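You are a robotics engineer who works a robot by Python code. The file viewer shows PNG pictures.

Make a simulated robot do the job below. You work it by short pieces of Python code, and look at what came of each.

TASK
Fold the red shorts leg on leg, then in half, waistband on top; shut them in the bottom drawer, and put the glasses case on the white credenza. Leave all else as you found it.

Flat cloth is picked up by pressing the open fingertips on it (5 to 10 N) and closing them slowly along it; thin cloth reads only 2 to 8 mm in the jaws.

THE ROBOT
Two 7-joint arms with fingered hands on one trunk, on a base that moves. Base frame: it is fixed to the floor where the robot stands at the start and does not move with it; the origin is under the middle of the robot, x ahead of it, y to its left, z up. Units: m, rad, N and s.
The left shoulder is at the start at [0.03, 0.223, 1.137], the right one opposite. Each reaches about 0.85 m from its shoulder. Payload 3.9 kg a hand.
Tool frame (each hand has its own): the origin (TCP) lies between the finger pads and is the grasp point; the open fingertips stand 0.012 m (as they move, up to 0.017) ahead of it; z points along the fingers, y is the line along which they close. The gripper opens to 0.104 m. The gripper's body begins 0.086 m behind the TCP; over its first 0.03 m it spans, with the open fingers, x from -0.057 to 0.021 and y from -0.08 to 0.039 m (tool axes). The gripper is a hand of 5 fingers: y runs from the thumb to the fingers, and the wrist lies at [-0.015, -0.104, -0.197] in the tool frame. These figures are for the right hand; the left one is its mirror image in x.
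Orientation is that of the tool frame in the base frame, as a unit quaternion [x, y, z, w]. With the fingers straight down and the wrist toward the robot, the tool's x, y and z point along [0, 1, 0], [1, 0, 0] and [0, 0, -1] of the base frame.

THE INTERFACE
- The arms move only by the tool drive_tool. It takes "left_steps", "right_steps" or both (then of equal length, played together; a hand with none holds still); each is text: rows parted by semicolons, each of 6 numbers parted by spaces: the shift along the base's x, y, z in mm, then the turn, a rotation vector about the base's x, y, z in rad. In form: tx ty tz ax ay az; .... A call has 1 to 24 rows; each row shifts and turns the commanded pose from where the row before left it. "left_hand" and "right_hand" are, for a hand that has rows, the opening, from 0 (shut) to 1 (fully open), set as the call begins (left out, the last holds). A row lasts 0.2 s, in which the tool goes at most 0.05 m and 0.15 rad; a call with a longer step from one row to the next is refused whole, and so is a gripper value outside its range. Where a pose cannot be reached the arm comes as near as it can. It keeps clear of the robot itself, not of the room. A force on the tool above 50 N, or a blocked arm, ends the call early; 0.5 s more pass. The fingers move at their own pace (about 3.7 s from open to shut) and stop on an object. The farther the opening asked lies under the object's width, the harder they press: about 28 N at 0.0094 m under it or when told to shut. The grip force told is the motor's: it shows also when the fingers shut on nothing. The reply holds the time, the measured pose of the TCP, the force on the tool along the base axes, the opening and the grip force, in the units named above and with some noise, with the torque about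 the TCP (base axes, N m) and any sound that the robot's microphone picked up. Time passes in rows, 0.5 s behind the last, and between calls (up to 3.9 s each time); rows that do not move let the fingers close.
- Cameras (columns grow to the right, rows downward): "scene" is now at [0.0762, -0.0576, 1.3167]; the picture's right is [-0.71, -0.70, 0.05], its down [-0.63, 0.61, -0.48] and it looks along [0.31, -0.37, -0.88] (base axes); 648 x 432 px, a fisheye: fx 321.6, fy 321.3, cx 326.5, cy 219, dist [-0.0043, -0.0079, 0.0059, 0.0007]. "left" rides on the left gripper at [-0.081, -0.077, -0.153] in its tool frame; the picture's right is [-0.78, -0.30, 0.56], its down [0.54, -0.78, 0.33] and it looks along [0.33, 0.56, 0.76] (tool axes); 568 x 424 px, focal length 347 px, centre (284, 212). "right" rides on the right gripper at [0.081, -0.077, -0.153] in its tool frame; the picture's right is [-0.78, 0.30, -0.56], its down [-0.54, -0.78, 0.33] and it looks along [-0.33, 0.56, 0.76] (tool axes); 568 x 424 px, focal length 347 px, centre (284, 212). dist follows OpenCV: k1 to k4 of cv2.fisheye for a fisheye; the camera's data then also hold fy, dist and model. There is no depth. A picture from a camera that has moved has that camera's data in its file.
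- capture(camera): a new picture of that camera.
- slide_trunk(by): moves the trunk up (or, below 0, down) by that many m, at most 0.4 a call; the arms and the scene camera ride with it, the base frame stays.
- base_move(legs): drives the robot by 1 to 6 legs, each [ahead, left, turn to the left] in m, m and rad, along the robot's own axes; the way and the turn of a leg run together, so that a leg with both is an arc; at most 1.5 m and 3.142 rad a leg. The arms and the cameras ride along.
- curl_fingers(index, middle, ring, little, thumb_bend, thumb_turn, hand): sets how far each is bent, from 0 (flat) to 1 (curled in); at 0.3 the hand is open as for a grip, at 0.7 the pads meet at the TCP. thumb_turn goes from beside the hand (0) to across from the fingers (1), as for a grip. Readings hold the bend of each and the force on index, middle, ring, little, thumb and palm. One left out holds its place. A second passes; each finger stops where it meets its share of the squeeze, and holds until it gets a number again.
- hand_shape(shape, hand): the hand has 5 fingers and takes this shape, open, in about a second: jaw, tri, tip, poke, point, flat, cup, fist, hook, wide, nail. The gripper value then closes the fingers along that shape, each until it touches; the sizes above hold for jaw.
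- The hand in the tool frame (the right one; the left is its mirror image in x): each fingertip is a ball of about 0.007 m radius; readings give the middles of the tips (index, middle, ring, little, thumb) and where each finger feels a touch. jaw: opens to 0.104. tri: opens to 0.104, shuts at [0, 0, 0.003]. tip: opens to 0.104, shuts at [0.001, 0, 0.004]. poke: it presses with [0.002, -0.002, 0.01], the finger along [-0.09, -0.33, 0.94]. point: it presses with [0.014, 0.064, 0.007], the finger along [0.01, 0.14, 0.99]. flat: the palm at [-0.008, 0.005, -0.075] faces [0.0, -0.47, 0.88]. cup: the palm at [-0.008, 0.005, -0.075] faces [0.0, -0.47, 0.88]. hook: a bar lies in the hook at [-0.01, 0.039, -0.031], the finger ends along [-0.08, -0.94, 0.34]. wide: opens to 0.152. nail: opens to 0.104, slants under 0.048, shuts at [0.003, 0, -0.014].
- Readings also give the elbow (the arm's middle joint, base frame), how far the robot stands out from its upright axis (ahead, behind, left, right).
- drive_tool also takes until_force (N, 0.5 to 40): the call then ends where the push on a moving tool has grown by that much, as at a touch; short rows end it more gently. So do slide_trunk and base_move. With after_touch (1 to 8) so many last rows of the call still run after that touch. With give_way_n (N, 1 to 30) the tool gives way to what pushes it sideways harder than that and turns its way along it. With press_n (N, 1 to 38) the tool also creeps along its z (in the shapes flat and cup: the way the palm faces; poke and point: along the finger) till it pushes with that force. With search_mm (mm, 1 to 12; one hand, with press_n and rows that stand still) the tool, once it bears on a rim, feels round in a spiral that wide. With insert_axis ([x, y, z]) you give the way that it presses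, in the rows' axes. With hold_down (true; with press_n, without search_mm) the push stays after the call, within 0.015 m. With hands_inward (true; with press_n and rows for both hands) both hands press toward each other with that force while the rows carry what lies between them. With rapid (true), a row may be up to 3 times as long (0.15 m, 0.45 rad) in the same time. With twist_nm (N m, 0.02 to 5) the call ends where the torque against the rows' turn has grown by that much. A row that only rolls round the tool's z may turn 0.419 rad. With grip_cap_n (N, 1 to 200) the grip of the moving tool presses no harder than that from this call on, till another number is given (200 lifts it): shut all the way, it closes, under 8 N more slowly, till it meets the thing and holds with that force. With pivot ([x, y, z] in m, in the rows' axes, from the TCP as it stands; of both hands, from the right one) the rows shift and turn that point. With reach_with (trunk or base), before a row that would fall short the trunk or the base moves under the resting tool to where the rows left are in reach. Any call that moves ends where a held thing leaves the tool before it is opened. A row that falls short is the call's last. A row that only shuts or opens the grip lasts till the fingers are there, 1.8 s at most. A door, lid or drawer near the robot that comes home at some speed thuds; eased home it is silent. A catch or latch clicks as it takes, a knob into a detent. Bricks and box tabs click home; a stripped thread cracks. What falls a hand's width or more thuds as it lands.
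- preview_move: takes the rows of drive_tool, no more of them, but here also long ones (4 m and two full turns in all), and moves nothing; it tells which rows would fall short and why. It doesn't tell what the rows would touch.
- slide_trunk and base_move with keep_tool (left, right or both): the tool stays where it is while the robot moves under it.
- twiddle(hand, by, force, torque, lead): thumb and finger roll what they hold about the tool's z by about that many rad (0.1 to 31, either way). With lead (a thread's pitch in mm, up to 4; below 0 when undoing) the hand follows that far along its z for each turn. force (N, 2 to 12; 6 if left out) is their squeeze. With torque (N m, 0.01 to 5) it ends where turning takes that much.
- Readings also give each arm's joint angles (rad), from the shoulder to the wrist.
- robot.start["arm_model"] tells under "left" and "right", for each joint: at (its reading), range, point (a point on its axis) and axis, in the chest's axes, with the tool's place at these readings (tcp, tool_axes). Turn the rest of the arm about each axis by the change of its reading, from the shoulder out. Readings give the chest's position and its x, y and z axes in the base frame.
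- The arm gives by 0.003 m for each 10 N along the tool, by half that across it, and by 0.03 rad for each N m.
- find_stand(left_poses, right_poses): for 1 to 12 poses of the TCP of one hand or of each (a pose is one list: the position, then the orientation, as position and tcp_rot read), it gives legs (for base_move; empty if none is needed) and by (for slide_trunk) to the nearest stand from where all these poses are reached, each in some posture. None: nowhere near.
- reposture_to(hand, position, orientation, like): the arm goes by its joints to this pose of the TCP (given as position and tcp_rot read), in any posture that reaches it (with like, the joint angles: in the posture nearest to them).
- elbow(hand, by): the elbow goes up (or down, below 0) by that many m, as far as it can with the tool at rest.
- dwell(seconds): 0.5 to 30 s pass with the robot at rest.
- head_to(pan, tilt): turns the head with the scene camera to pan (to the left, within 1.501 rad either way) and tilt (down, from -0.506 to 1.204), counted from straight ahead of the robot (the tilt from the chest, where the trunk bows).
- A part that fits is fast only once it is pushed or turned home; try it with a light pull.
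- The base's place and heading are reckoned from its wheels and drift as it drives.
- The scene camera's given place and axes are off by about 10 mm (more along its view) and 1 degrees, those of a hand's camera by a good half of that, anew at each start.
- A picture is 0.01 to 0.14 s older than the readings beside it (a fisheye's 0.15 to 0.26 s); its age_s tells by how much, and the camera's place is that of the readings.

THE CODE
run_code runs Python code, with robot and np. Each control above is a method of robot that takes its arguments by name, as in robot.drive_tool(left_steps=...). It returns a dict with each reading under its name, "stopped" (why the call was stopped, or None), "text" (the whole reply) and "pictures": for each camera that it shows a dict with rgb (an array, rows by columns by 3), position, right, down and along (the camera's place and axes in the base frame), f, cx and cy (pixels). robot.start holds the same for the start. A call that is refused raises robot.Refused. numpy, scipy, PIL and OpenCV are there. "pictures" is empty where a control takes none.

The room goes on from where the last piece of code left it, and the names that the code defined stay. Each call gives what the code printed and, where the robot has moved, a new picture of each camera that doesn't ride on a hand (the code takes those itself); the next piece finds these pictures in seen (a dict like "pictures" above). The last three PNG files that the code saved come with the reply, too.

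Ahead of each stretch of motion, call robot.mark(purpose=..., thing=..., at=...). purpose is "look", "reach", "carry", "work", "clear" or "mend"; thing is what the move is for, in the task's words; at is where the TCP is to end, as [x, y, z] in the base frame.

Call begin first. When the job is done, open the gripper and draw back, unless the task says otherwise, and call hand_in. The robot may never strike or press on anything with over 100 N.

Request:
begin()

```text
The code runs in /workdir/runs/start0.
time: 0.0
left_position: [0.5494, 0.0333, 0.8988]
left_tcp_rot: [0.706, 0.708, 0.001, -0.001]
left_force: [0.0, 0.0, 0.0]
left_wrist_torque: [0.0, 0.0, 0.0]
left_finger_gap: 0.1035
left_gripper_force: 0.0
left_shape: jaw
left_bend: [0.3, 0.3, 0.3, 0.3, 0.3, 0.97]
left_finger forces: [0.1, 0.0, 0.1, 0.0, 0.1, 0.0]
left_fingertips: [[-0.0061, 0.0578, 0.0027], [0.0105, 0.0585, 0.0042], [0.0277, 0.0595, 0.0008], [0.0421, 0.0575, -0.0193], [-0.0003, -0.0592, 0.0021]]
left_joint angles: [0.976, 0.18, -0.805, 1.679, 0.314, -1.728, 0.824]
left_elbow: [0.294, 0.267, 0.948]
right_position: [0.2185, -0.672, 0.8967]
right_tcp_rot: [0.707, 0.707, 0.001, -0.001]
right_force: [0.0, 0.0, 0.0]
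right_wrist_torque: [0.0, 0.0, 0.0]
right_finger_gap: 0.1038
right_gripper_force: 0.1
right_shape: jaw
right_bend: [0.3, 0.3, 0.3, 0.3, 0.3, 0.97]
right_finger forces: [0.0, 0.0, 0.1, 0.0, 0.0, 0.0]
right_fingertips: [[0.0063, 0.0579, 0.0025], [-0.0112, 0.0586, 0.0038], [-0.0288, 0.0584, 0.0002], [-0.0428, 0.0575, -0.0186], [0.0009, -0.0591, 0.002]]
right_joint angles: [0.065, 2.222, -1.307, 1.587, 0.73, 0.682, 1.138]
right_elbow: [0.036, -0.495, 1.32]
trunk travel left (down, up): [-0.254, 0.137]
robot x, y, heading: [0.0023, -0.0022, -0.003]
stands out: [0.62, 0.39, 0.34, 0.74]
chest position: [-0.0096, -0.0027, 1.1389]
chest axes: [[0.9976, 0.0002, -0.0694], [0.0, 1.0, 0.0024], [0.0694, -0.0024, 0.9976]]
head pan, tilt: [-0.796, 1.021]
at 0 s; pictures: scene
```

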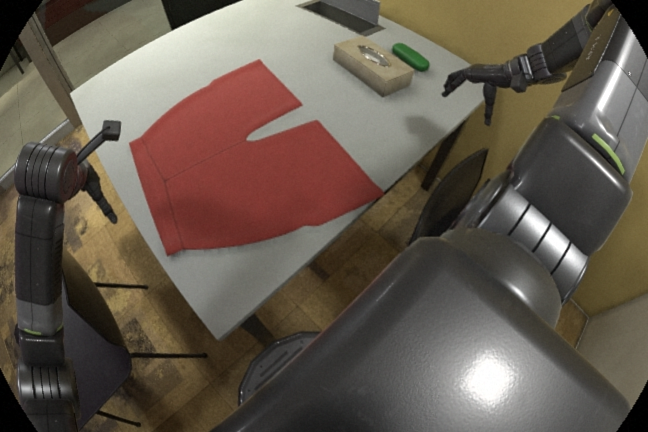

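```python
import numpy as np, cv2, json
from PIL import Image
s=robot.start
for k,v in s.items():
    if k=='pictures':
        for c,p in v.items():
            print(c,{kk:(vv if kk!='rgb' else vv.shape) for kk,vv in p.items()})
    elif k!='text':
        print(k,v)
print([m for m in dir(robot) if not m.startswith('_')])
def save(p,name,scale=2):
    im=Image.fromarray(np.asarray(p['rgb']).astype(np.uint8))
    im=im.resize((im.width*scale,im.height*scale),Image.LANCZOS); im.save(name)
P={}
for c in ['scene','left','right']:
    r=robot.capture(camera=c)
    P[c+'0']=r['pictures'][c]
    save(P[c+'0'],c+'0.png')
```

```text
stopped None
time 0.0
left_position [0.5494, 0.0333, 0.8988]
left_tcp_rot [0.706, 0.708, 0.001, -0.001]
left_force [0.0, 0.0, 0.0]
left_wrist_torque [0.0, 0.0, 0.0]
left_finger_gap 0.1035
left_gripper_force 0.0
left_shape jaw
left_bend [0.3, 0.3, 0.3, 0.3, 0.3, 0.97]
left_finger forces [0.1, 0.0, 0.1, 0.0, 0.1, 0.0]
left_fingertips [[-0.0061, 0.0578, 0.0027], [0.0105, 0.0585, 0.0042], [0.0277, 0.0595, 0.0008], [0.0421, 0.0575, -0.0193], [-0.0003, -0.0592, 0.0021]]
left_joint angles [0.976, 0.18, -0.805, 1.679, 0.314, -1.728, 0.824]
left_elbow [0.294, 0.267, 0.948]
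right_position [0.2185, -0.672, 0.8967]
right_tcp_rot [0.707, 0.707, 0.001, -0.001]
right_force [0.0, 0.0, 0.0]
right_wrist_torque [0.0, 0.0, 0.0]
right_finger_gap 0.1038
right_gripper_force 0.1
right_shape jaw
right_bend [0.3, 0.3, 0.3, 0.3, 0.3, 0.97]
right_finger forces [0.0, 0.0, 0.1, 0.0, 0.0, 0.0]
right_fingertips [[0.0063, 0.0579, 0.0025], [-0.0112, 0.0586, 0.0038], [-0.0288, 0.0584, 0.0002], [-0.0428, 0.0575, -0.0186], [0.0009, -0.0591, 0.002]]
right_joint angles [0.065, 2.222, -1.307, 1.587, 0.73, 0.682, 1.138]
right_elbow [0.036, -0.495, 1.32]
trunk travel left (down, up) [-0.254, 0.137]
robot x, y, heading [0.0023, -0.0022, -0.003]
stands out [0.62, 0.39, 0.34, 0.74]
chest position [-0.0096, -0.0027, 1.1389]
chest axes [[0.9976, 0.0002, -0.0694], [0.0, 1.0, 0.0024], [0.0694, -0.0024, 0.9976]]
head pan, tilt [-0.796, 1.021]
scene {'position': array([ 0.0762, -0.0576,  1.3167]), 'right': array([-0.7132, -0.6994,  0.0479]), 'down': array([-0.631 ,  0.6107, -0.4784]), 'along': array([ 0.3053, -0.3714, -0.8769]), 'f': 321.6, 'cx': 326.5, 'cy': 219.0, 'fy': 321.3, 'dist': array([-0.0043, -0.0079,  0.0059,  0.0007]), 'model': 'fisheye', 'age_s': 0.21, 'rgb': (432, 648, 3)}
right {'position': array([ 0.1422, -0.5901,  1.0491]), 'right': array([ 0.2949, -0.777 ,  0.5562]), 'down': array([-0.777 , -0.5338, -0.3338]), 'along': array([ 0.5562, -0.3337, -0.7611]), 'f': 347.3, 'cx': 284.0, 'cy': 212.0, 'age_s': 0.041, 'rgb': (424, 568, 3)}
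left {'position': array([ 0.4727, -0.0485,  1.0511]), 'right': array([-0.2955, -0.7751, -0.5584]), 'down': array([-0.7766,  0.5353, -0.3322]), 'along': array([ 0.5564,  0.3355, -0.7602]), 'f': 347.3, 'cx': 284.0, 'cy': 212.0, 'age_s': 0.016, 'rgb': (424, 568, 3)}
arm_model {'left': {'at': [0.97651, 0.17942, -0.8046, 1.67848, 0.31468, -1.72857, 0.82397], 'range': [[-1.15192, 2.96706], [-0.40143, 2.56563], [-2.56563, 2.56563], [0.03491, 2.51327], [-2.86234, 2.86234], [-2.00713, 2.00713], [-3.00197, 3.00197]], 'point': [[0.0397, 0.1563, 0.0002], [0.0397, 0.2258, 0.0001], [0.1198, 0.2432, -0.0541], [0.3167, 0.2696, -0.1704], [0.3731, 0.2017, -0.126], [0.4562, 0.053, -0.0108], [0.4922, 0.0529, -0.0523]], 'axis': [[-0.0002, -1.0, 0.0024], [0.5597, 0.0019, 0.8287], [-0.8154, -0.177, 0.5512], [-0.3009, -0.6838, -0.6647], [-0.4041, 0.7228, -0.5606], [-0.5535, -0.6812, -0.4792], [-0.6557, 0.0017, 0.755]], 'slides': [False, False, False, False, False, False, False], 'tcp': [0.574, 0.0376, -0.2002], 'tool_axes': [[-0.0008, 1.0, -0.0029], [0.9976, 0.001, 0.0693], [0.0693, -0.0028, -0.9976]]}, 'right': {'at': [0.06423, 2.22146, -1.30743, 1.58581, 0.72972, 0.68173, 1.13778], 'range': [[-1.15192, 2.96706], [-0.40143, 2.56563], [-2.56563, 2.56563], [0.03491, 2.51327], [-2.86234, 2.86234], [-2.00713, 2.00713], [-3.00197, 3.00197]], 'point': [[0.0396, -0.1508, 0.001], [0.0396, -0.2203, 0.0011], [0.0358, -0.2984, 0.0607], [0.033, -0.4923, 0.1848], [0.0622, -0.5639, 0.1234], [0.1259, -0.6821, -0.0324], [0.162, -0.6822, -0.0739]], 'axis': [[-0.0002, -1.0, 0.0024], [-0.9979, 0.0, -0.0645], [-0.0392, -0.7942, 0.6063], [0.9502, 0.1582, 0.2686], [0.3098, -0.5746, -0.7575], [0.6852, -0.4175, 0.5969], [0.6559, -0.0026, -0.7548]], 'slides': [False, False, False, False, False, False, False], 'tcp': [0.2439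, -0.6677, -0.2219], 'tool_axes': [[0.0, 1.0, -0.0035], [0.9976, 0.0003, 0.0696], [0.0696, -0.0035, -0.9976]]}}
['Refused', 'start']
at 0 s; pictures: scene0.png, left0.png, right0.png
```

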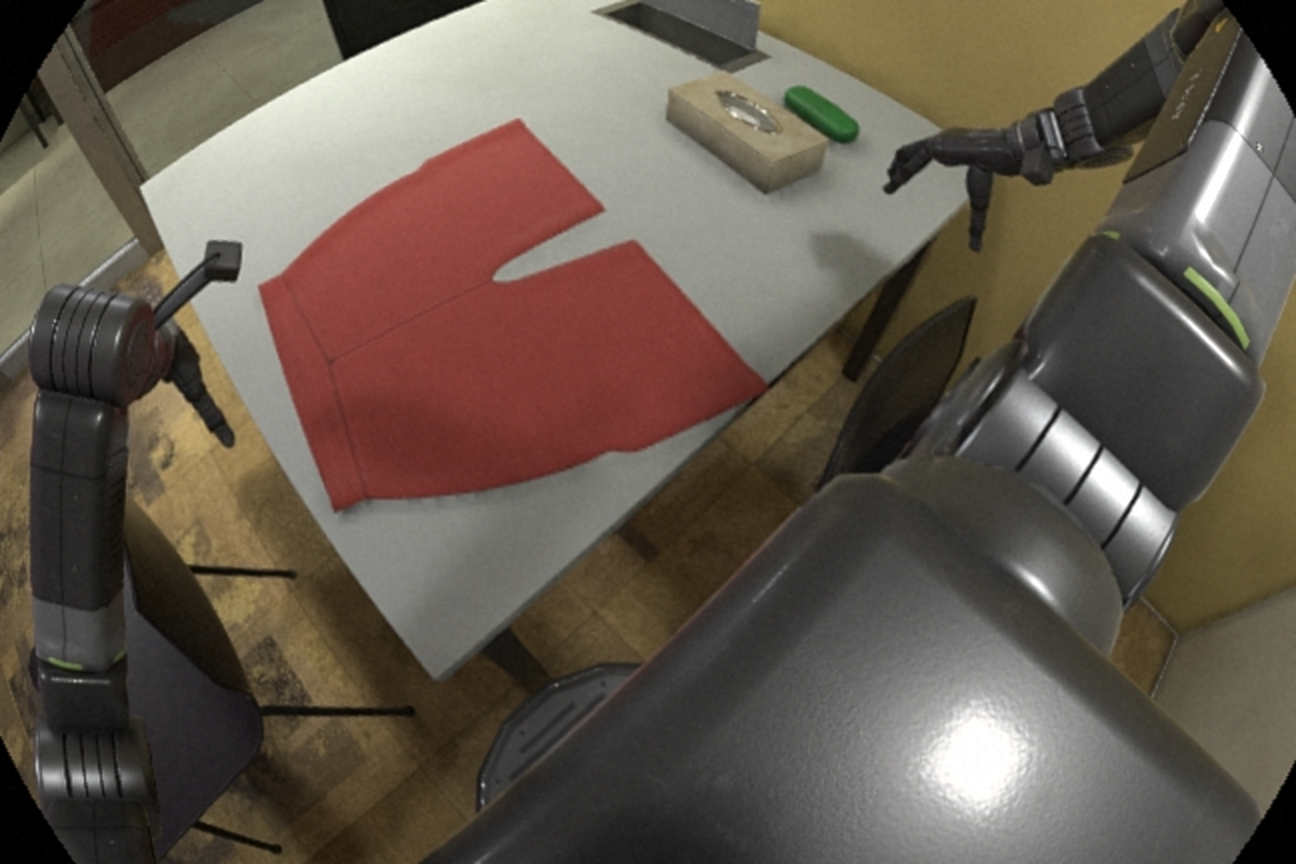

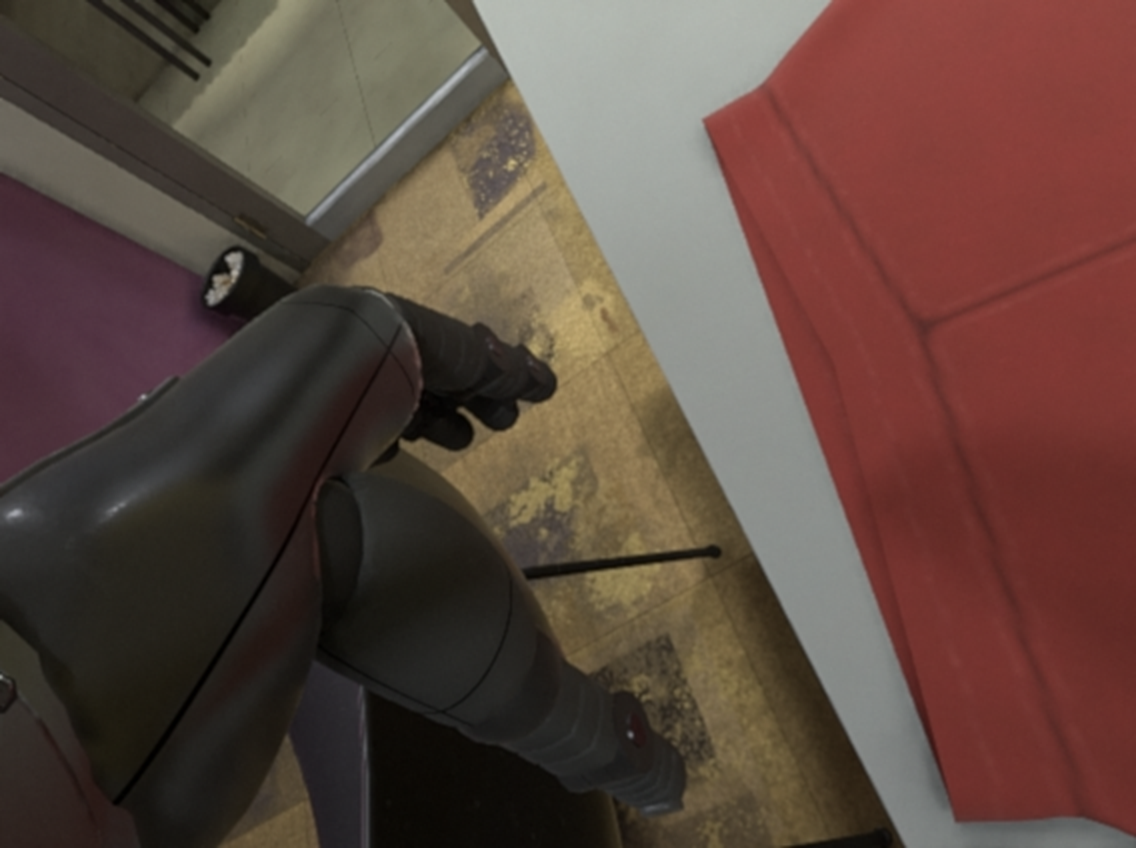

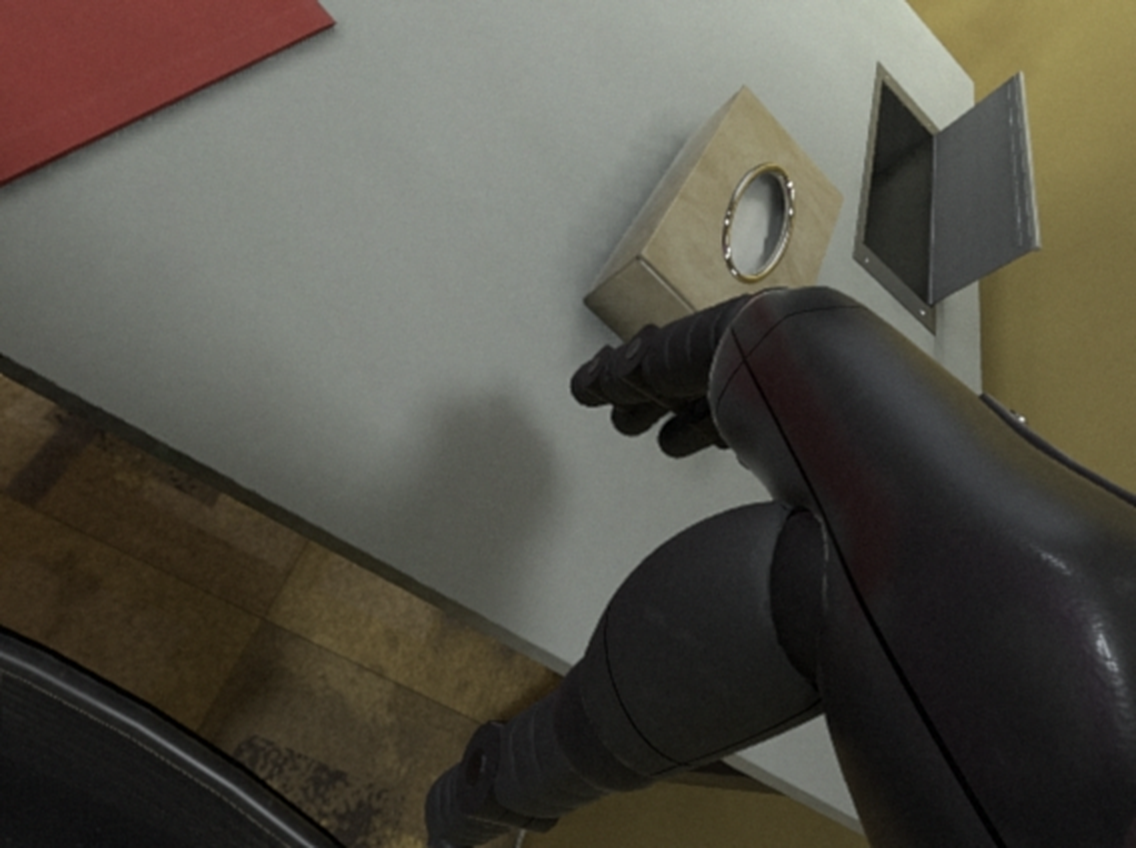

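```python
from scipy.spatial.transform import Rotation as Rot
np.set_printoptions(precision=4,suppress=True,linewidth=170)
def ray(p,u,v):
    x=(u-p['cx'])/p['f']; y=(v-p['cy'])/p.get('fy',p['f'])
    if p.get('model')=='fisheye':
        td=np.hypot(x,y); k=p['dist']; t=td
        for _ in range(20):
            t=td/(1+k[0]*t**2+k[1]*t**4+k[2]*t**6+k[3]*t**8)
        s=np.sin(t)/max(td,1e-9); d=np.array([x*s,y*s,np.cos(t)])
    else:
        d=np.array([x,y,1.]); d/=np.linalg.norm(d)
    w=d[0]*np.array(p['right'])+d[1]*np.array(p['down'])+d[2]*np.array(p['along'])
    return np.array(p['position']),w/np.linalg.norm(w)
def onz(p,u,v,z):
    o,d=ray(p,u,v); return o+d*(z-o[2])/d[2]
def proj(p,X):
    X=np.atleast_2d(np.asarray(X,float))-np.array(p['position'])
    c=np.stack([X@np.array(p['right']),X@np.array(p['down']),X@np.array(p['along'])],-1)
    if p.get('model')=='fisheye':
        r=np.hypot(c[:,0],c[:,1]); t=np.arctan2(r,c[:,2]); k=p['dist']
        td=t*(1+k[0]*t**2+k[1]*t**4+k[2]*t**6+k[3]*t**8)
        x=c[:,0]/np.maximum(r,1e-9)*td; y=c[:,1]/np.maximum(r,1e-9)*td
    else:
        zz=np.where(c[:,2]>1e-3,c[:,2],np.nan)
        x=c[:,0]/zz; y=c[:,1]/zz
    return np.stack([x*p['f']+p['cx'],y*p.get('fy',p['f'])+p['cy']],-1)
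def tri(obs):
    A=np.zeros((3,3));b=np.zeros(3);R=[]
    for p,u,v in obs:
        o,d=ray(p,u,v);M=np.eye(3)-np.outer(d,d);A+=M;b+=M@o;R.append((o,M))
    X=np.linalg.solve(A,b)
    return X,[round(float(np.linalg.norm(M@(X-o))),4) for o,M in R]
def topview(p,z,x0,x1,y0,y1,res=0.002,grid=0.1,name=None):
    # up = +x , left = +y
    xs=np.arange(x1,x0,-res); ys=np.arange(y1,y0,-res)
    Y,X=np.meshgrid(ys,xs)
    uv=proj(p,np.stack([X.ravel(),Y.ravel(),np.full(X.size,z)],-1)).reshape(X.shape+(2,)).astype(np.float32)
    uv=np.nan_to_num(uv,nan=-10)
    im=cv2.remap(np.asarray(p['rgb']).astype(np.uint8),uv[...,0],uv[...,1],cv2.INTER_CUBIC)
    if grid:
        ov=im.copy()
        for gx in np.arange(np.ceil(x0/grid)*grid,x1,grid):
            r=int(round((x1-gx)/res)); cv2.line(ov,(0,r),(im.shape[1],r),(0,255,255),1); 
        for gy in np.arange(np.ceil(y0/grid)*grid,y1,grid):
            c=int(round((y1-gy)/res)); cv2.line(ov,(c,0),(c,im.shape[0]),(0,255,255),1)
        im=cv2.addWeighted(im,0.7,ov,0.3,0)
        for gx in np.arange(np.ceil(x0/grid)*grid,x1,grid):
            r=int(round((x1-gx)/res)); cv2.putText(im,'%.2f'%gx,(2,r-2),0,0.4,(255,255,0),1)
        for gy in np.arange(np.ceil(y0/grid)*grid,y1,grid):
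            c=int(round((y1-gy)/res)); cv2.putText(im,'%.2f'%gy,(c+2,12),0,0.4,(255,255,0),1)
    if name: Image.fromarray(im).save(name)
    return im
def crop(p,u0,v0,u1,v1,name,scale=5,gain=1.0,step=20,gamma=1.0):
    a=np.asarray(p['rgb']).astype(np.float32)[v0:v1,u0:u1]
    a=np.clip(255*(a*gain/255)**gamma,0,255).astype(np.uint8)
    im=cv2.resize(a,None,fx=scale,fy=scale,interpolation=cv2.INTER_CUBIC)
    for u in range((u0//step+1)*step,u1,step):
        x=int((u-u0+0.5)*scale); cv2.line(im,(x,0),(x,8),(255,255,0),1); cv2.putText(im,str(u),(x-12,20),0,0.4,(255,255,0),1)
    for v in range((v0//step+1)*step,v1,step):
        y=int((v-v0+0.5)*scale); cv2.line(im,(0,y),(8,y),(255,255,0),1); cv2.putText(im,str(v),(10,y+4),0,0.4,(255,255,0),1)
    Image.fromarray(im).save(name)
S,L,Rr=P['scene0'],P['left0'],P['right0']
h=lambda u,v:(u/2-0.25,v/2-0.25)
for n,ob in {'far waist':[(S,*h(259,287)),(L,*h(704,121))],'near waist':[(S,*h(335,511)),(L,*h(955,821))],'seam':[(S,*h(331,362)),(L,*h(925,326))],
  'inner hem near leg':[(S,*h(636,240)),(Rr,*h(335,24))],'box corner bottom':[(S,*h(767,193)),(Rr,*h(585,300))],'box corner top':[(S,*h(770,163)),(Rr,*h(640,256))]}.items():
    print(n,tri(ob))
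topview(S,0.74,-0.2,1.4,-1.4,0.4,name='top.png')
```

```text
far waist (array([ 1.0616, -0.088 ,  0.5445]), [0.005, 0.005])
near waist (array([0.4586, 0.0006, 0.7203]), [0.0059, 0.0059])
seam (array([ 0.6619, -0.1029,  0.6855]), [0.0038, 0.0038])
inner hem near leg (array([ 0.4994, -0.4945,  0.7435]), [0.0059, 0.0059])
box corner bottom (array([ 0.4444, -0.6999,  0.7463]), [0.0052, 0.0052])
box corner top (array([ 0.451 , -0.7025,  0.7953]), [0.0047, 0.0047])
at 0 s; pictures: top.png
```

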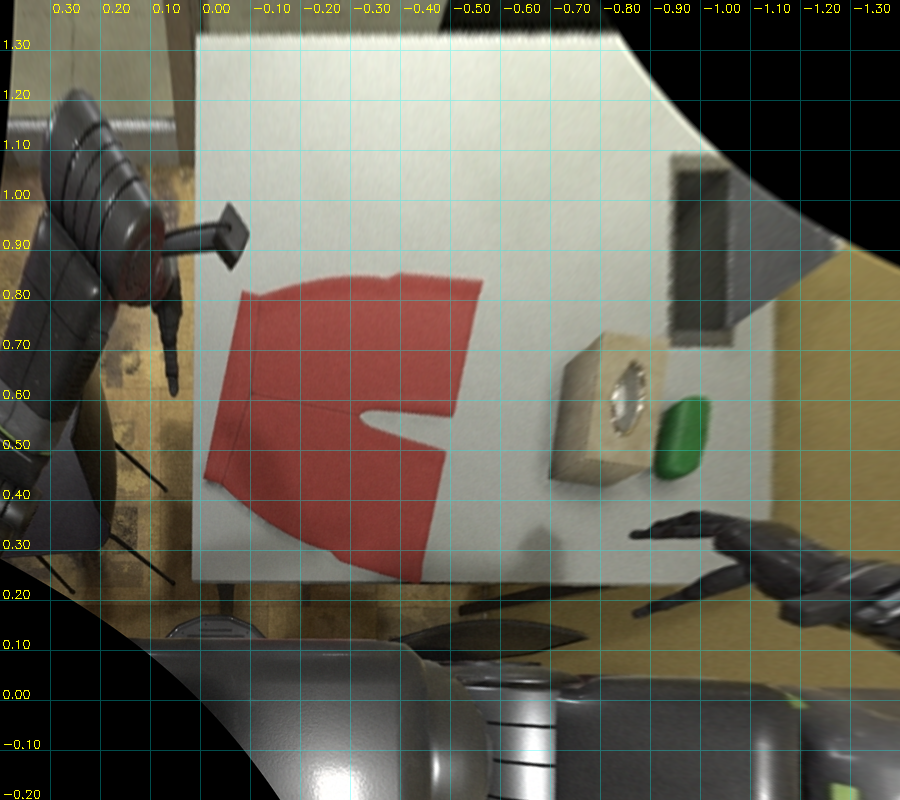

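```python
robot.mark(purpose="look",thing="bottom drawer and white credenza",at=[0.5494,0.0333,0.8988])
r=robot.head_to(pan=0.1,tilt=0.45)
P['a']=robot.capture(camera='scene')['pictures']['scene']; save(P['a'],'a.png')
r=robot.head_to(pan=1.45,tilt=0.45)
P['b']=robot.capture(camera='scene')['pictures']['scene']; save(P['b'],'b.png')
print(r['text'])
```

```text
time: 3.5
left_position: [0.5489, 0.033, 0.8991]
left_tcp_rot: [0.706, 0.708, 0.001, -0.001]
left_force: [-0.1, 0.0, 0.0]
left_wrist_torque: [0.0, -0.01, 0.01]
left_finger_gap: 0.1035
left_gripper_force: 0.1
left_shape: jaw
left_bend: [0.3, 0.3, 0.3, 0.3, 0.3, 0.97]
left_finger forces: [0.0, 0.1, 0.0, 0.0, 0.1, 0.1]
left_fingertips: [[-0.0061, 0.0578, 0.0027], [0.0105, 0.0585, 0.0042], [0.0277, 0.0595, 0.0008], [0.0421, 0.0575, -0.0193], [-0.0003, -0.0592, 0.0021]]
left_joint angles: [0.977, 0.178, -0.805, 1.679, 0.314, -1.731, 0.824]
left_elbow: [0.295, 0.267, 0.948]
right_position: [0.2185, -0.672, 0.8967]
right_tcp_rot: [0.707, 0.707, 0.001, -0.001]
right_force: [-0.3, 0.1, 0.3]
right_wrist_torque: [-0.02, 0.0, -0.01]
right_finger_gap: 0.1038
right_gripper_force: 0.0
right_shape: jaw
right_bend: [0.3, 0.3, 0.3, 0.3, 0.3, 0.97]
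right_finger forces: [0.1, 0.1, 0.0, 0.0, 0.0, 0.0]
right_fingertips: [[0.0063, 0.0579, 0.0025], [-0.0112, 0.0586, 0.0038], [-0.0288, 0.0584, 0.0002], [-0.0428, 0.0575, -0.0186], [0.0009, -0.0591, 0.002]]
right_joint angles: [0.063, 2.22, -1.307, 1.585, 0.73, 0.682, 1.14]
right_elbow: [0.036, -0.496, 1.32]
trunk travel left (down, up): [-0.254, 0.137]
robot x, y, heading: [0.0023, -0.0022, -0.003]
stands out: [0.62, 0.39, 0.33, 0.74]
chest position: [-0.0097, -0.0026, 1.1389]
chest axes: [[0.9976, 0.0002, -0.0693], [0.0, 1.0, 0.0023], [0.0693, -0.0023, 0.9976]]
head pan, tilt: [1.449, 0.449]
at 4 s; pictures: scene, a.png, b.png
```

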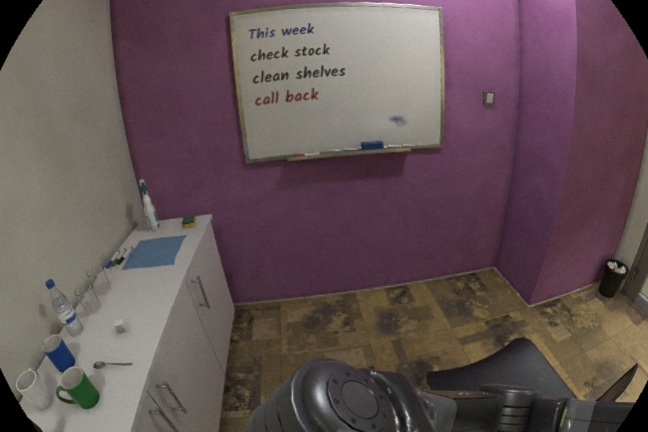

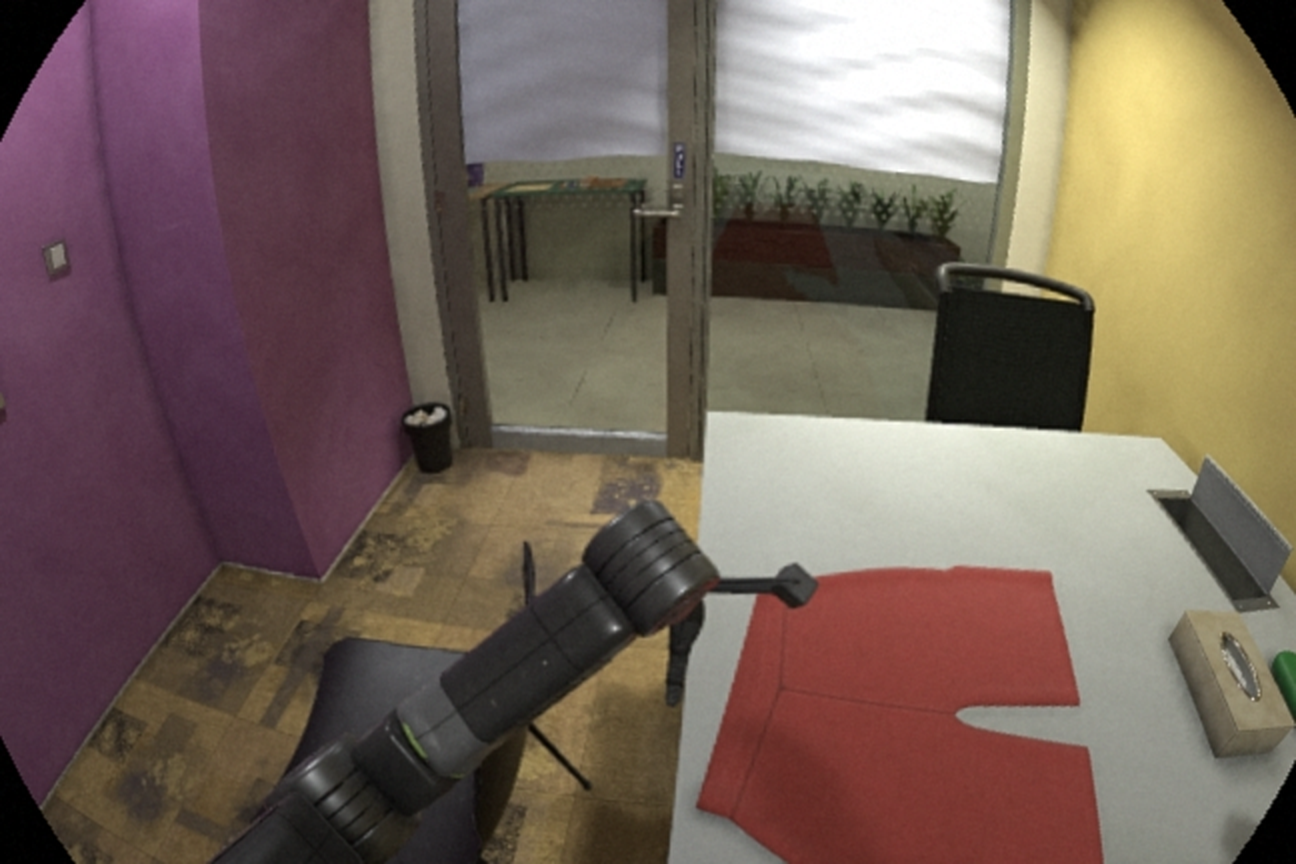

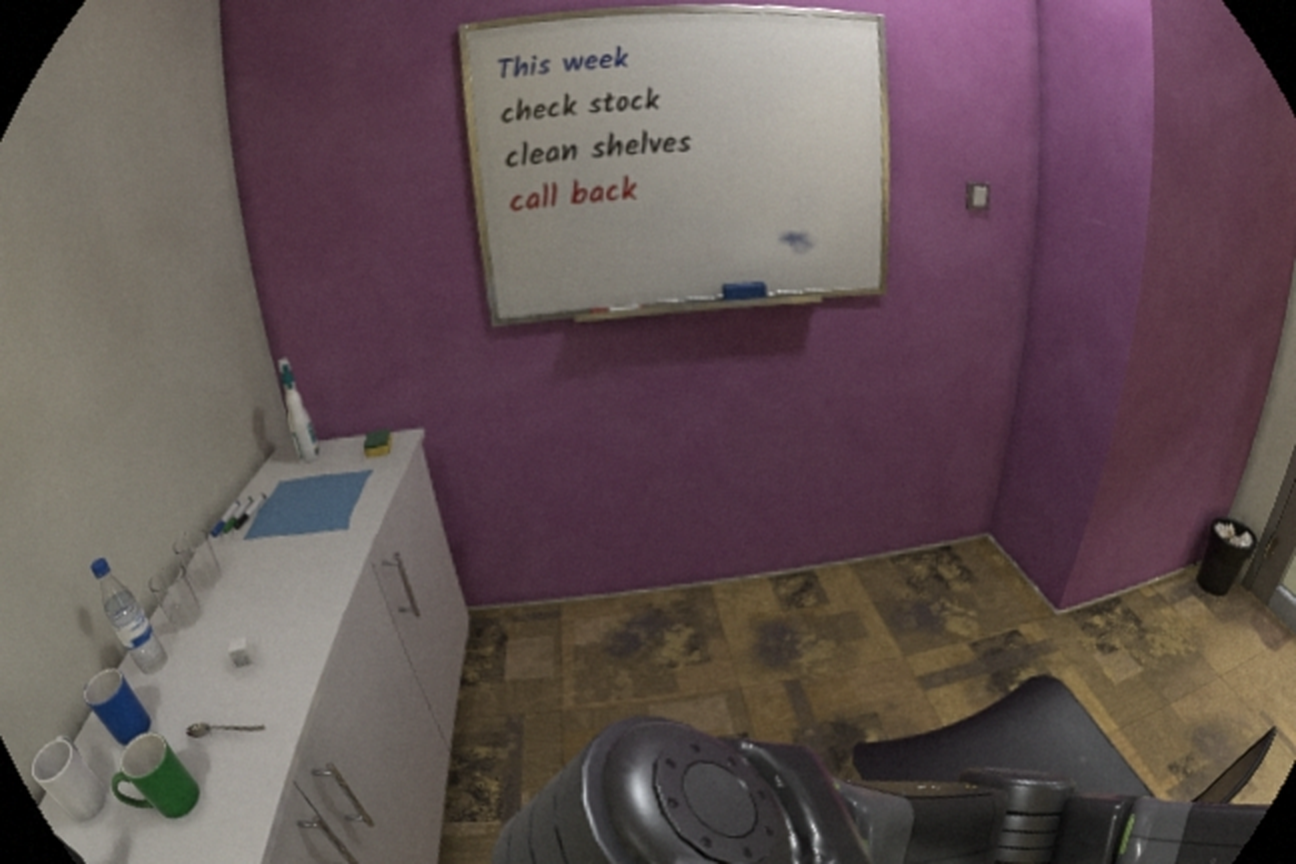

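```python
robot.mark(purpose="look",thing="bottom drawer",at=[0.5494,0.0333,0.8988])
r=robot.head_to(pan=1.5,tilt=1.0)
P['c']=robot.capture(camera='scene')['pictures']['scene']; save(P['c'],'c.png')
r=robot.head_to(pan=-1.5,tilt=0.8)
P['d']=robot.capture(camera='scene')['pictures']['scene']; save(P['d'],'d.png')
```

```text
at 8 s; pictures: scene, c.png, d.png
```

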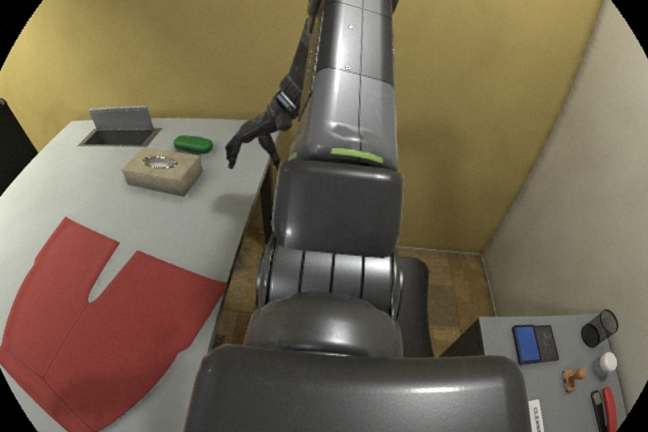

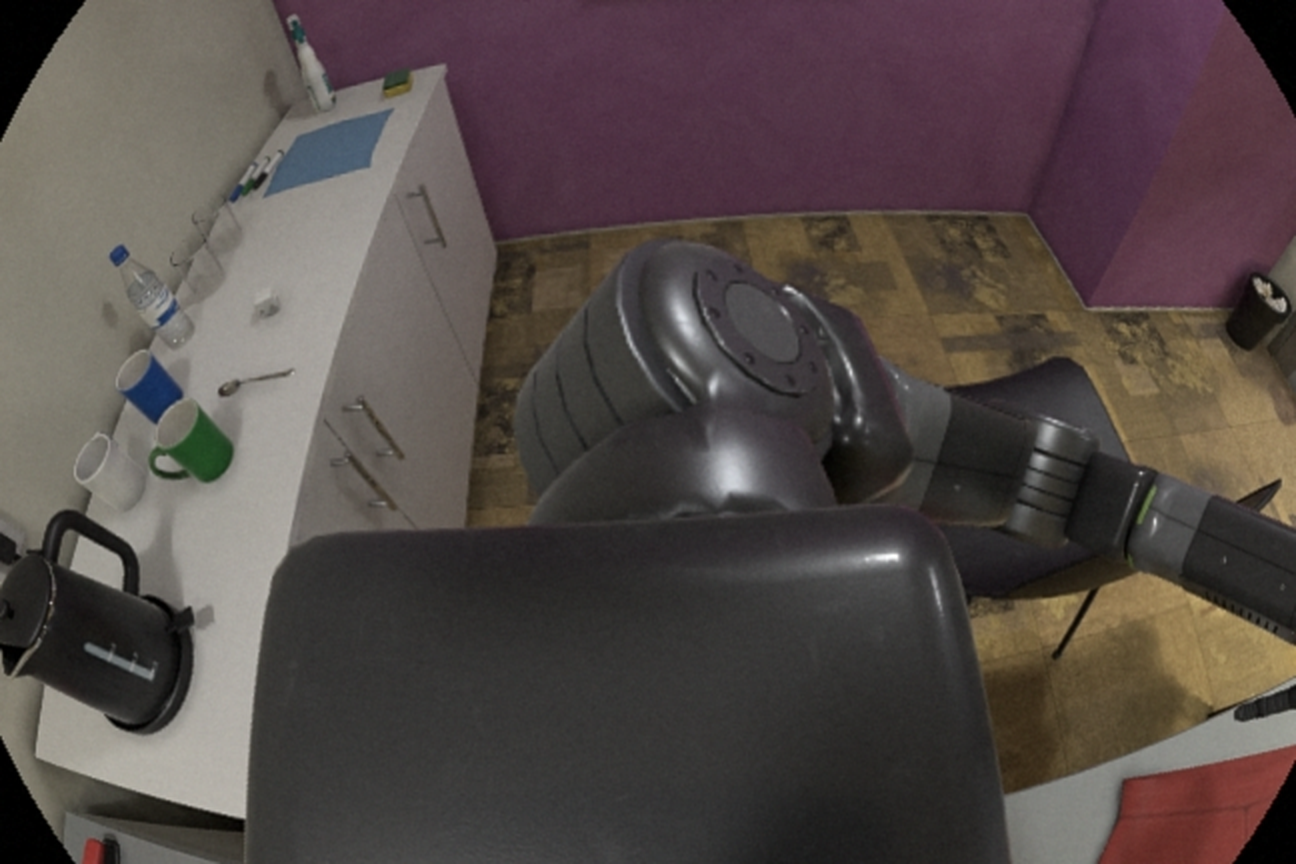

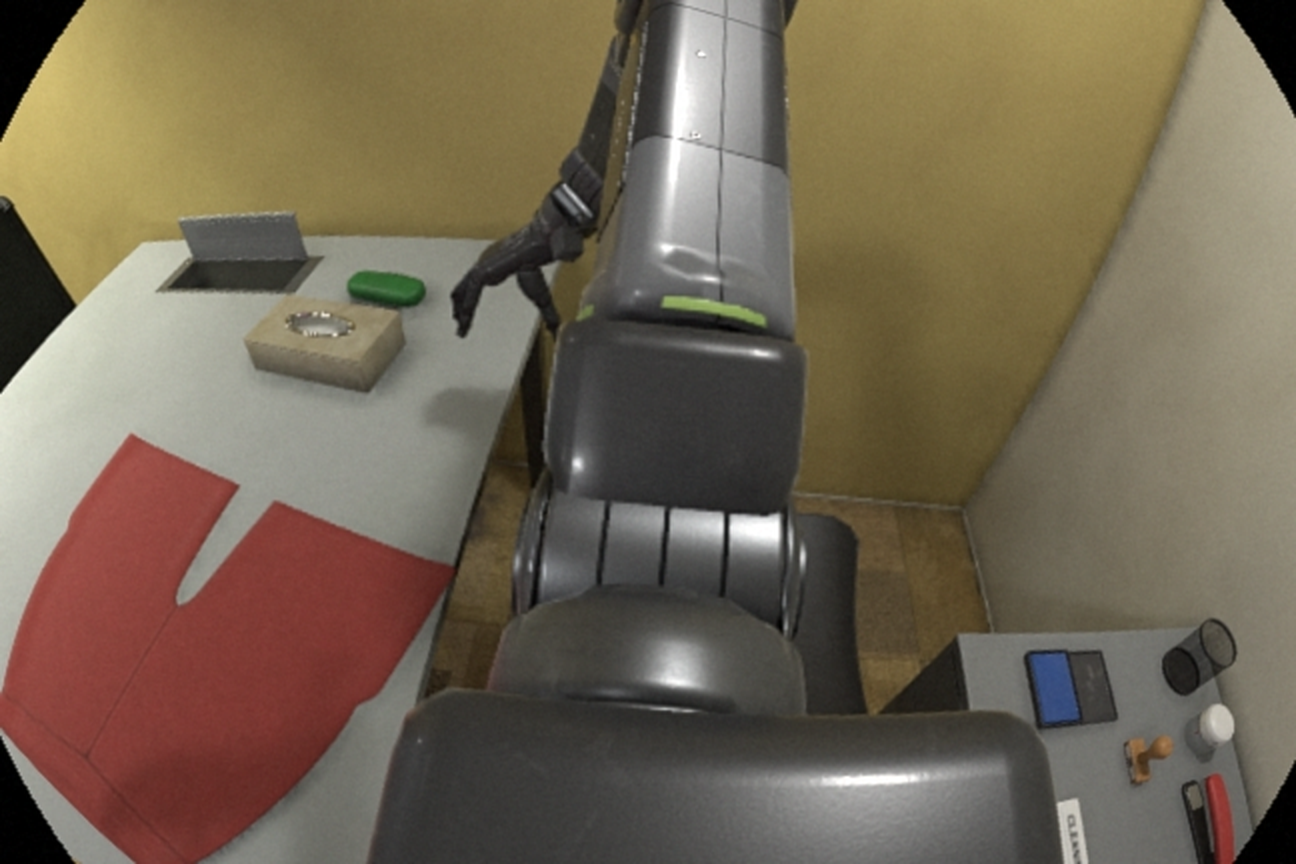

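```python
def hz(p,u,v,z): return onz(p,*h(u,v),z)
a,b,c,d=P['a'],P['b'],P['c'],P['d']
print('purple wall floor',hz(b,470,608,0),hz(b,988,537,0),hz(b,1058,611,0),hz(a,225,565,0),hz(a,322,579,0),hz(a,415,455,0),hz(a,700,460,0))
print('cred base',hz(c,497,250,0),hz(c,470,520,0),hz(b,442,860,0))
for z in (0.75,0.8,0.85,0.9):
    print(z,'cred top',hz(b,423,429,z),hz(c,446,64,z),hz(c,290,545,z),hz(c,37,757,z),hz(c,243,819,z),hz(b,274,449,z))
print('corner right-back',hz(d,964,508,0),hz(d,800,495,0),hz(d,992,630,0))
for z in (0.6,0.65,0.7,0.75,0.8,0.85):
    print(z,'cab',hz(d,958,634,z),hz(d,968,708,z),hz(d,1215,628,z),hz(c,66,812,z),hz(c,243,833,z))
print('chair L feet',hz(S,295,575,0),hz(S,412,712,0),hz(S,278,849,0),hz(a,587,787,0),hz(c,1056,656,0))
for z in (0.45,):
    print('chair seat',hz(b,1050,677,z),hz(b,855,748,z),hz(a,335,645,z),hz(d,850,520,z),hz(d,865,710,z))
print('table leg',hz(S,850,378,0),hz(S,550,680,0))
ims=[topview(p,0.0,-1.2,1.6,-1.3,1.8,res=0.004,grid=0.2) for p in (S,c)]
Image.fromarray(np.hstack(ims)).save('top.png')
ims=[topview(p,0.45,-1.2,1.6,-1.3,1.8,res=0.004,grid=0.2) for p in (d,b)]
Image.fromarray(np.hstack(ims)).save('top2.png')
crop(S,0,100,340,432,'c1.png',scale=3,gamma=0.6)
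```

```text
purple wall floor [-0.4762  1.7751  0.    ] [1.4168 1.7365 0.    ] [1.4295 1.2765 0.    ] [1.4469 1.7409 0.    ] [1.4652 1.2834 0.    ] [2.2883 1.2736 0.    ] [2.3579 0.0524 0.    ]
cred base [-0.4603  1.7142  0.    ] [-0.4544  0.7431  0.    ] [-0.4633  0.8234  0.    ]
0.75 cred top [-0.4137  1.5829  0.75  ] [-0.397  1.546  0.75 ] [-0.4026  0.347   0.75  ] [-0.8247  0.0421  0.75  ] [-0.4284  0.037   0.75  ] [-0.8566  1.5794  0.75  ]
0.8 cred top [-0.3773  1.4641  0.8   ] [-0.3597  1.4173  0.8   ] [-0.3649  0.3232  0.8   ] [-0.75    0.0449  0.8   ] [-0.3884  0.0402  0.8   ] [-0.7847  1.4608  0.8   ]
0.85 cred top [-0.341   1.3452  0.85  ] [-0.3225  1.2886  0.85  ] [-0.3272  0.2994  0.85  ] [-0.6754  0.0478  0.85  ] [-0.3485  0.0435  0.85  ] [-0.7128  1.3423  0.85  ]
0.9 cred top [-0.3046  1.2264  0.9   ] [-0.2853  1.16    0.9   ] [-0.2895  0.2756  0.9   ] [-0.6008  0.0506  0.9   ] [-0.3085  0.0468  0.9   ] [-0.6409  1.2237  0.9   ]
corner right-back [-0.907  -1.2208  0.    ] [-0.3894 -1.2187  0.    ] [-0.8975 -0.8109  0.    ]
0.6 cab [-0.4216 -0.4832  0.6   ] [-0.417  -0.3698  0.6   ] [-1.0017 -0.4731  0.6   ] [-0.9433 -0.0401  0.6   ] [-0.5478  0.0081  0.6   ]
0.65 cab [-0.391  -0.4568  0.65  ] [-0.3867 -0.3511  0.65  ] [-0.9318 -0.4474  0.65  ] [-0.876  -0.0321  0.65  ] [-0.5078  0.0127  0.65  ]
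0.7 cab [-0.3603 -0.4305  0.7   ] [-0.3563 -0.3324  0.7   ] [-0.8619 -0.4218  0.7   ] [-0.8086 -0.0242  0.7   ] [-0.4679  0.0173  0.7   ]
0.75 cab [-0.3297 -0.4041  0.75  ] [-0.326  -0.3138  0.75  ] [-0.792  -0.3961  0.75  ] [-0.7413 -0.0163  0.75  ] [-0.428   0.0219  0.75  ]
0.8 cab [-0.2991 -0.3778  0.8   ] [-0.2957 -0.2951  0.8   ] [-0.722  -0.3704  0.8   ] [-0.674  -0.0083  0.8   ] [-0.388   0.0265  0.8   ]
0.85 cab [-0.2685 -0.3514  0.85  ] [-0.2654 -0.2764  0.85  ] [-0.6521 -0.3448  0.85  ] [-0.6066 -0.0004  0.85  ] [-0.3481  0.0311  0.85  ]
chair L feet [0.856  0.2277 0.    ] [0.432  0.1961 0.    ] [0.3956 0.6549 0.    ] [0.8725 0.2495 0.    ] [0.8564 0.2388 0.    ]
chair seat [0.8359 0.7277 0.45  ] [0.3962 0.7029 0.45  ] [0.8442 0.7299 0.45  ] [-0.3396 -0.7916  0.45  ] [-0.3269 -0.4267  0.45  ]
table leg [ 0.3041 -1.1114  0.    ] [ 0.291  -0.0681  0.    ]
at 8 s; pictures: top.png, top2.png, c1.png
```

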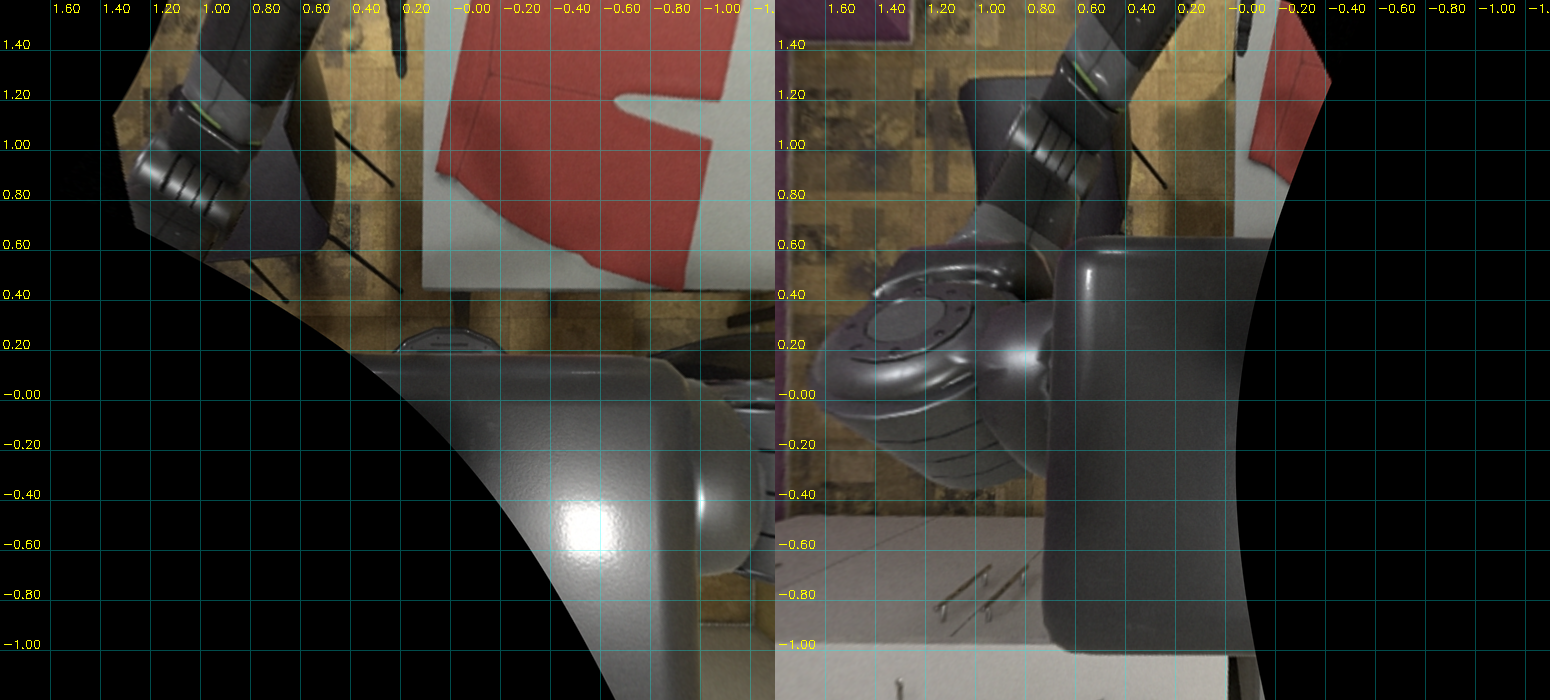

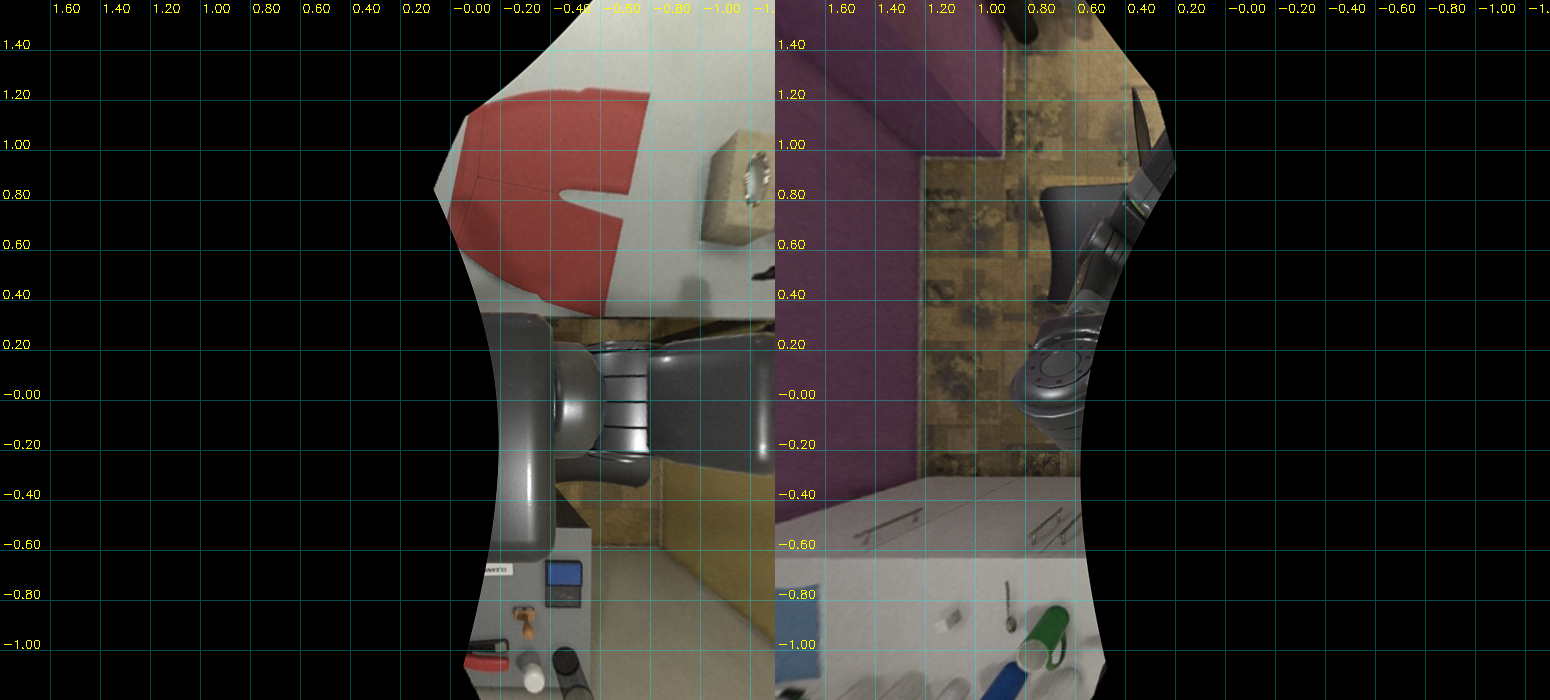

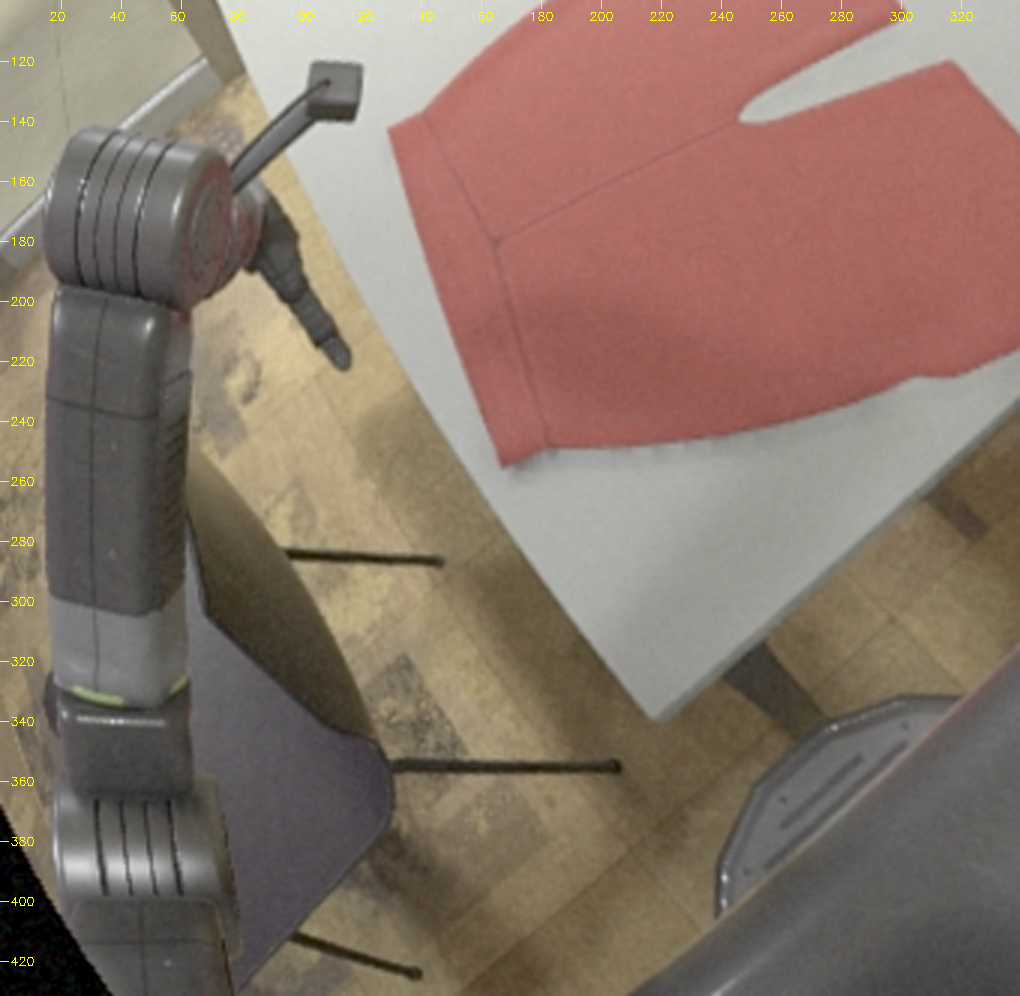

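```python
import time
ZT=0.742
def redmask(im):
    a=im.astype(int); return ((a[...,0]>a[...,1]*1.6)&(a[...,0]>70)&(a[...,0]>a[...,2]*1.5)).astype(np.uint8)
ims=[topview(p,ZT+0.004,0.15,0.95,-0.7,0.1,res=0.0015,grid=0.1) for p in (S,a,d)]
Image.fromarray(np.hstack(ims)).save('top.png')
def Rdown(yaw,tilt=0.0):
    # yaw: heading of tool y ; tilt>0 : fingers point forward (toward tool y heading)
    R0=np.array([[0,1,0],[1,0,0],[0,0,-1.]]).T
    return Rot.from_rotvec([0,0,yaw]).as_matrix()@Rot.from_rotvec([0,-tilt,0]).as_matrix()@R0
def pose(p,R): return [float(x) for x in p]+[float(x) for x in Rot.from_matrix(R).as_quat()]
yaw=-0.21
Lp=[pose([0.80,-0.11,0.755],Rdown(yaw)),pose([0.63,-0.07,0.92],Rdown(yaw,0.3)),pose([0.45,-0.035,0.77],Rdown(yaw,0.5))]
Rp=[pose([0.82,-0.53,0.755],Rdown(yaw)),pose([0.54,-0.47,1.0],Rdown(yaw,0.3)),pose([0.26,-0.41,0.77],Rdown(yaw,0.5))]
for l,r_ in [(Lp,Rp),(Lp[:1],Rp[:1]),(Lp,None),(None,Rp)]:
    try:
        kw={}
        if l: kw['left_poses']=l
        if r_: kw['right_poses']=r_
        r=robot.find_stand(**kw); print(r['text'])
    except Exception as e: print('ERR',e)
```

```text
legs: None
by: None
legs: None
by: None
legs: [[0.0, -0.075, 0.0], [0.0, 0.0, -1.047]]
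by: 0.0
legs: None
by: None
at 8 s; pictures: scene, top.png
```

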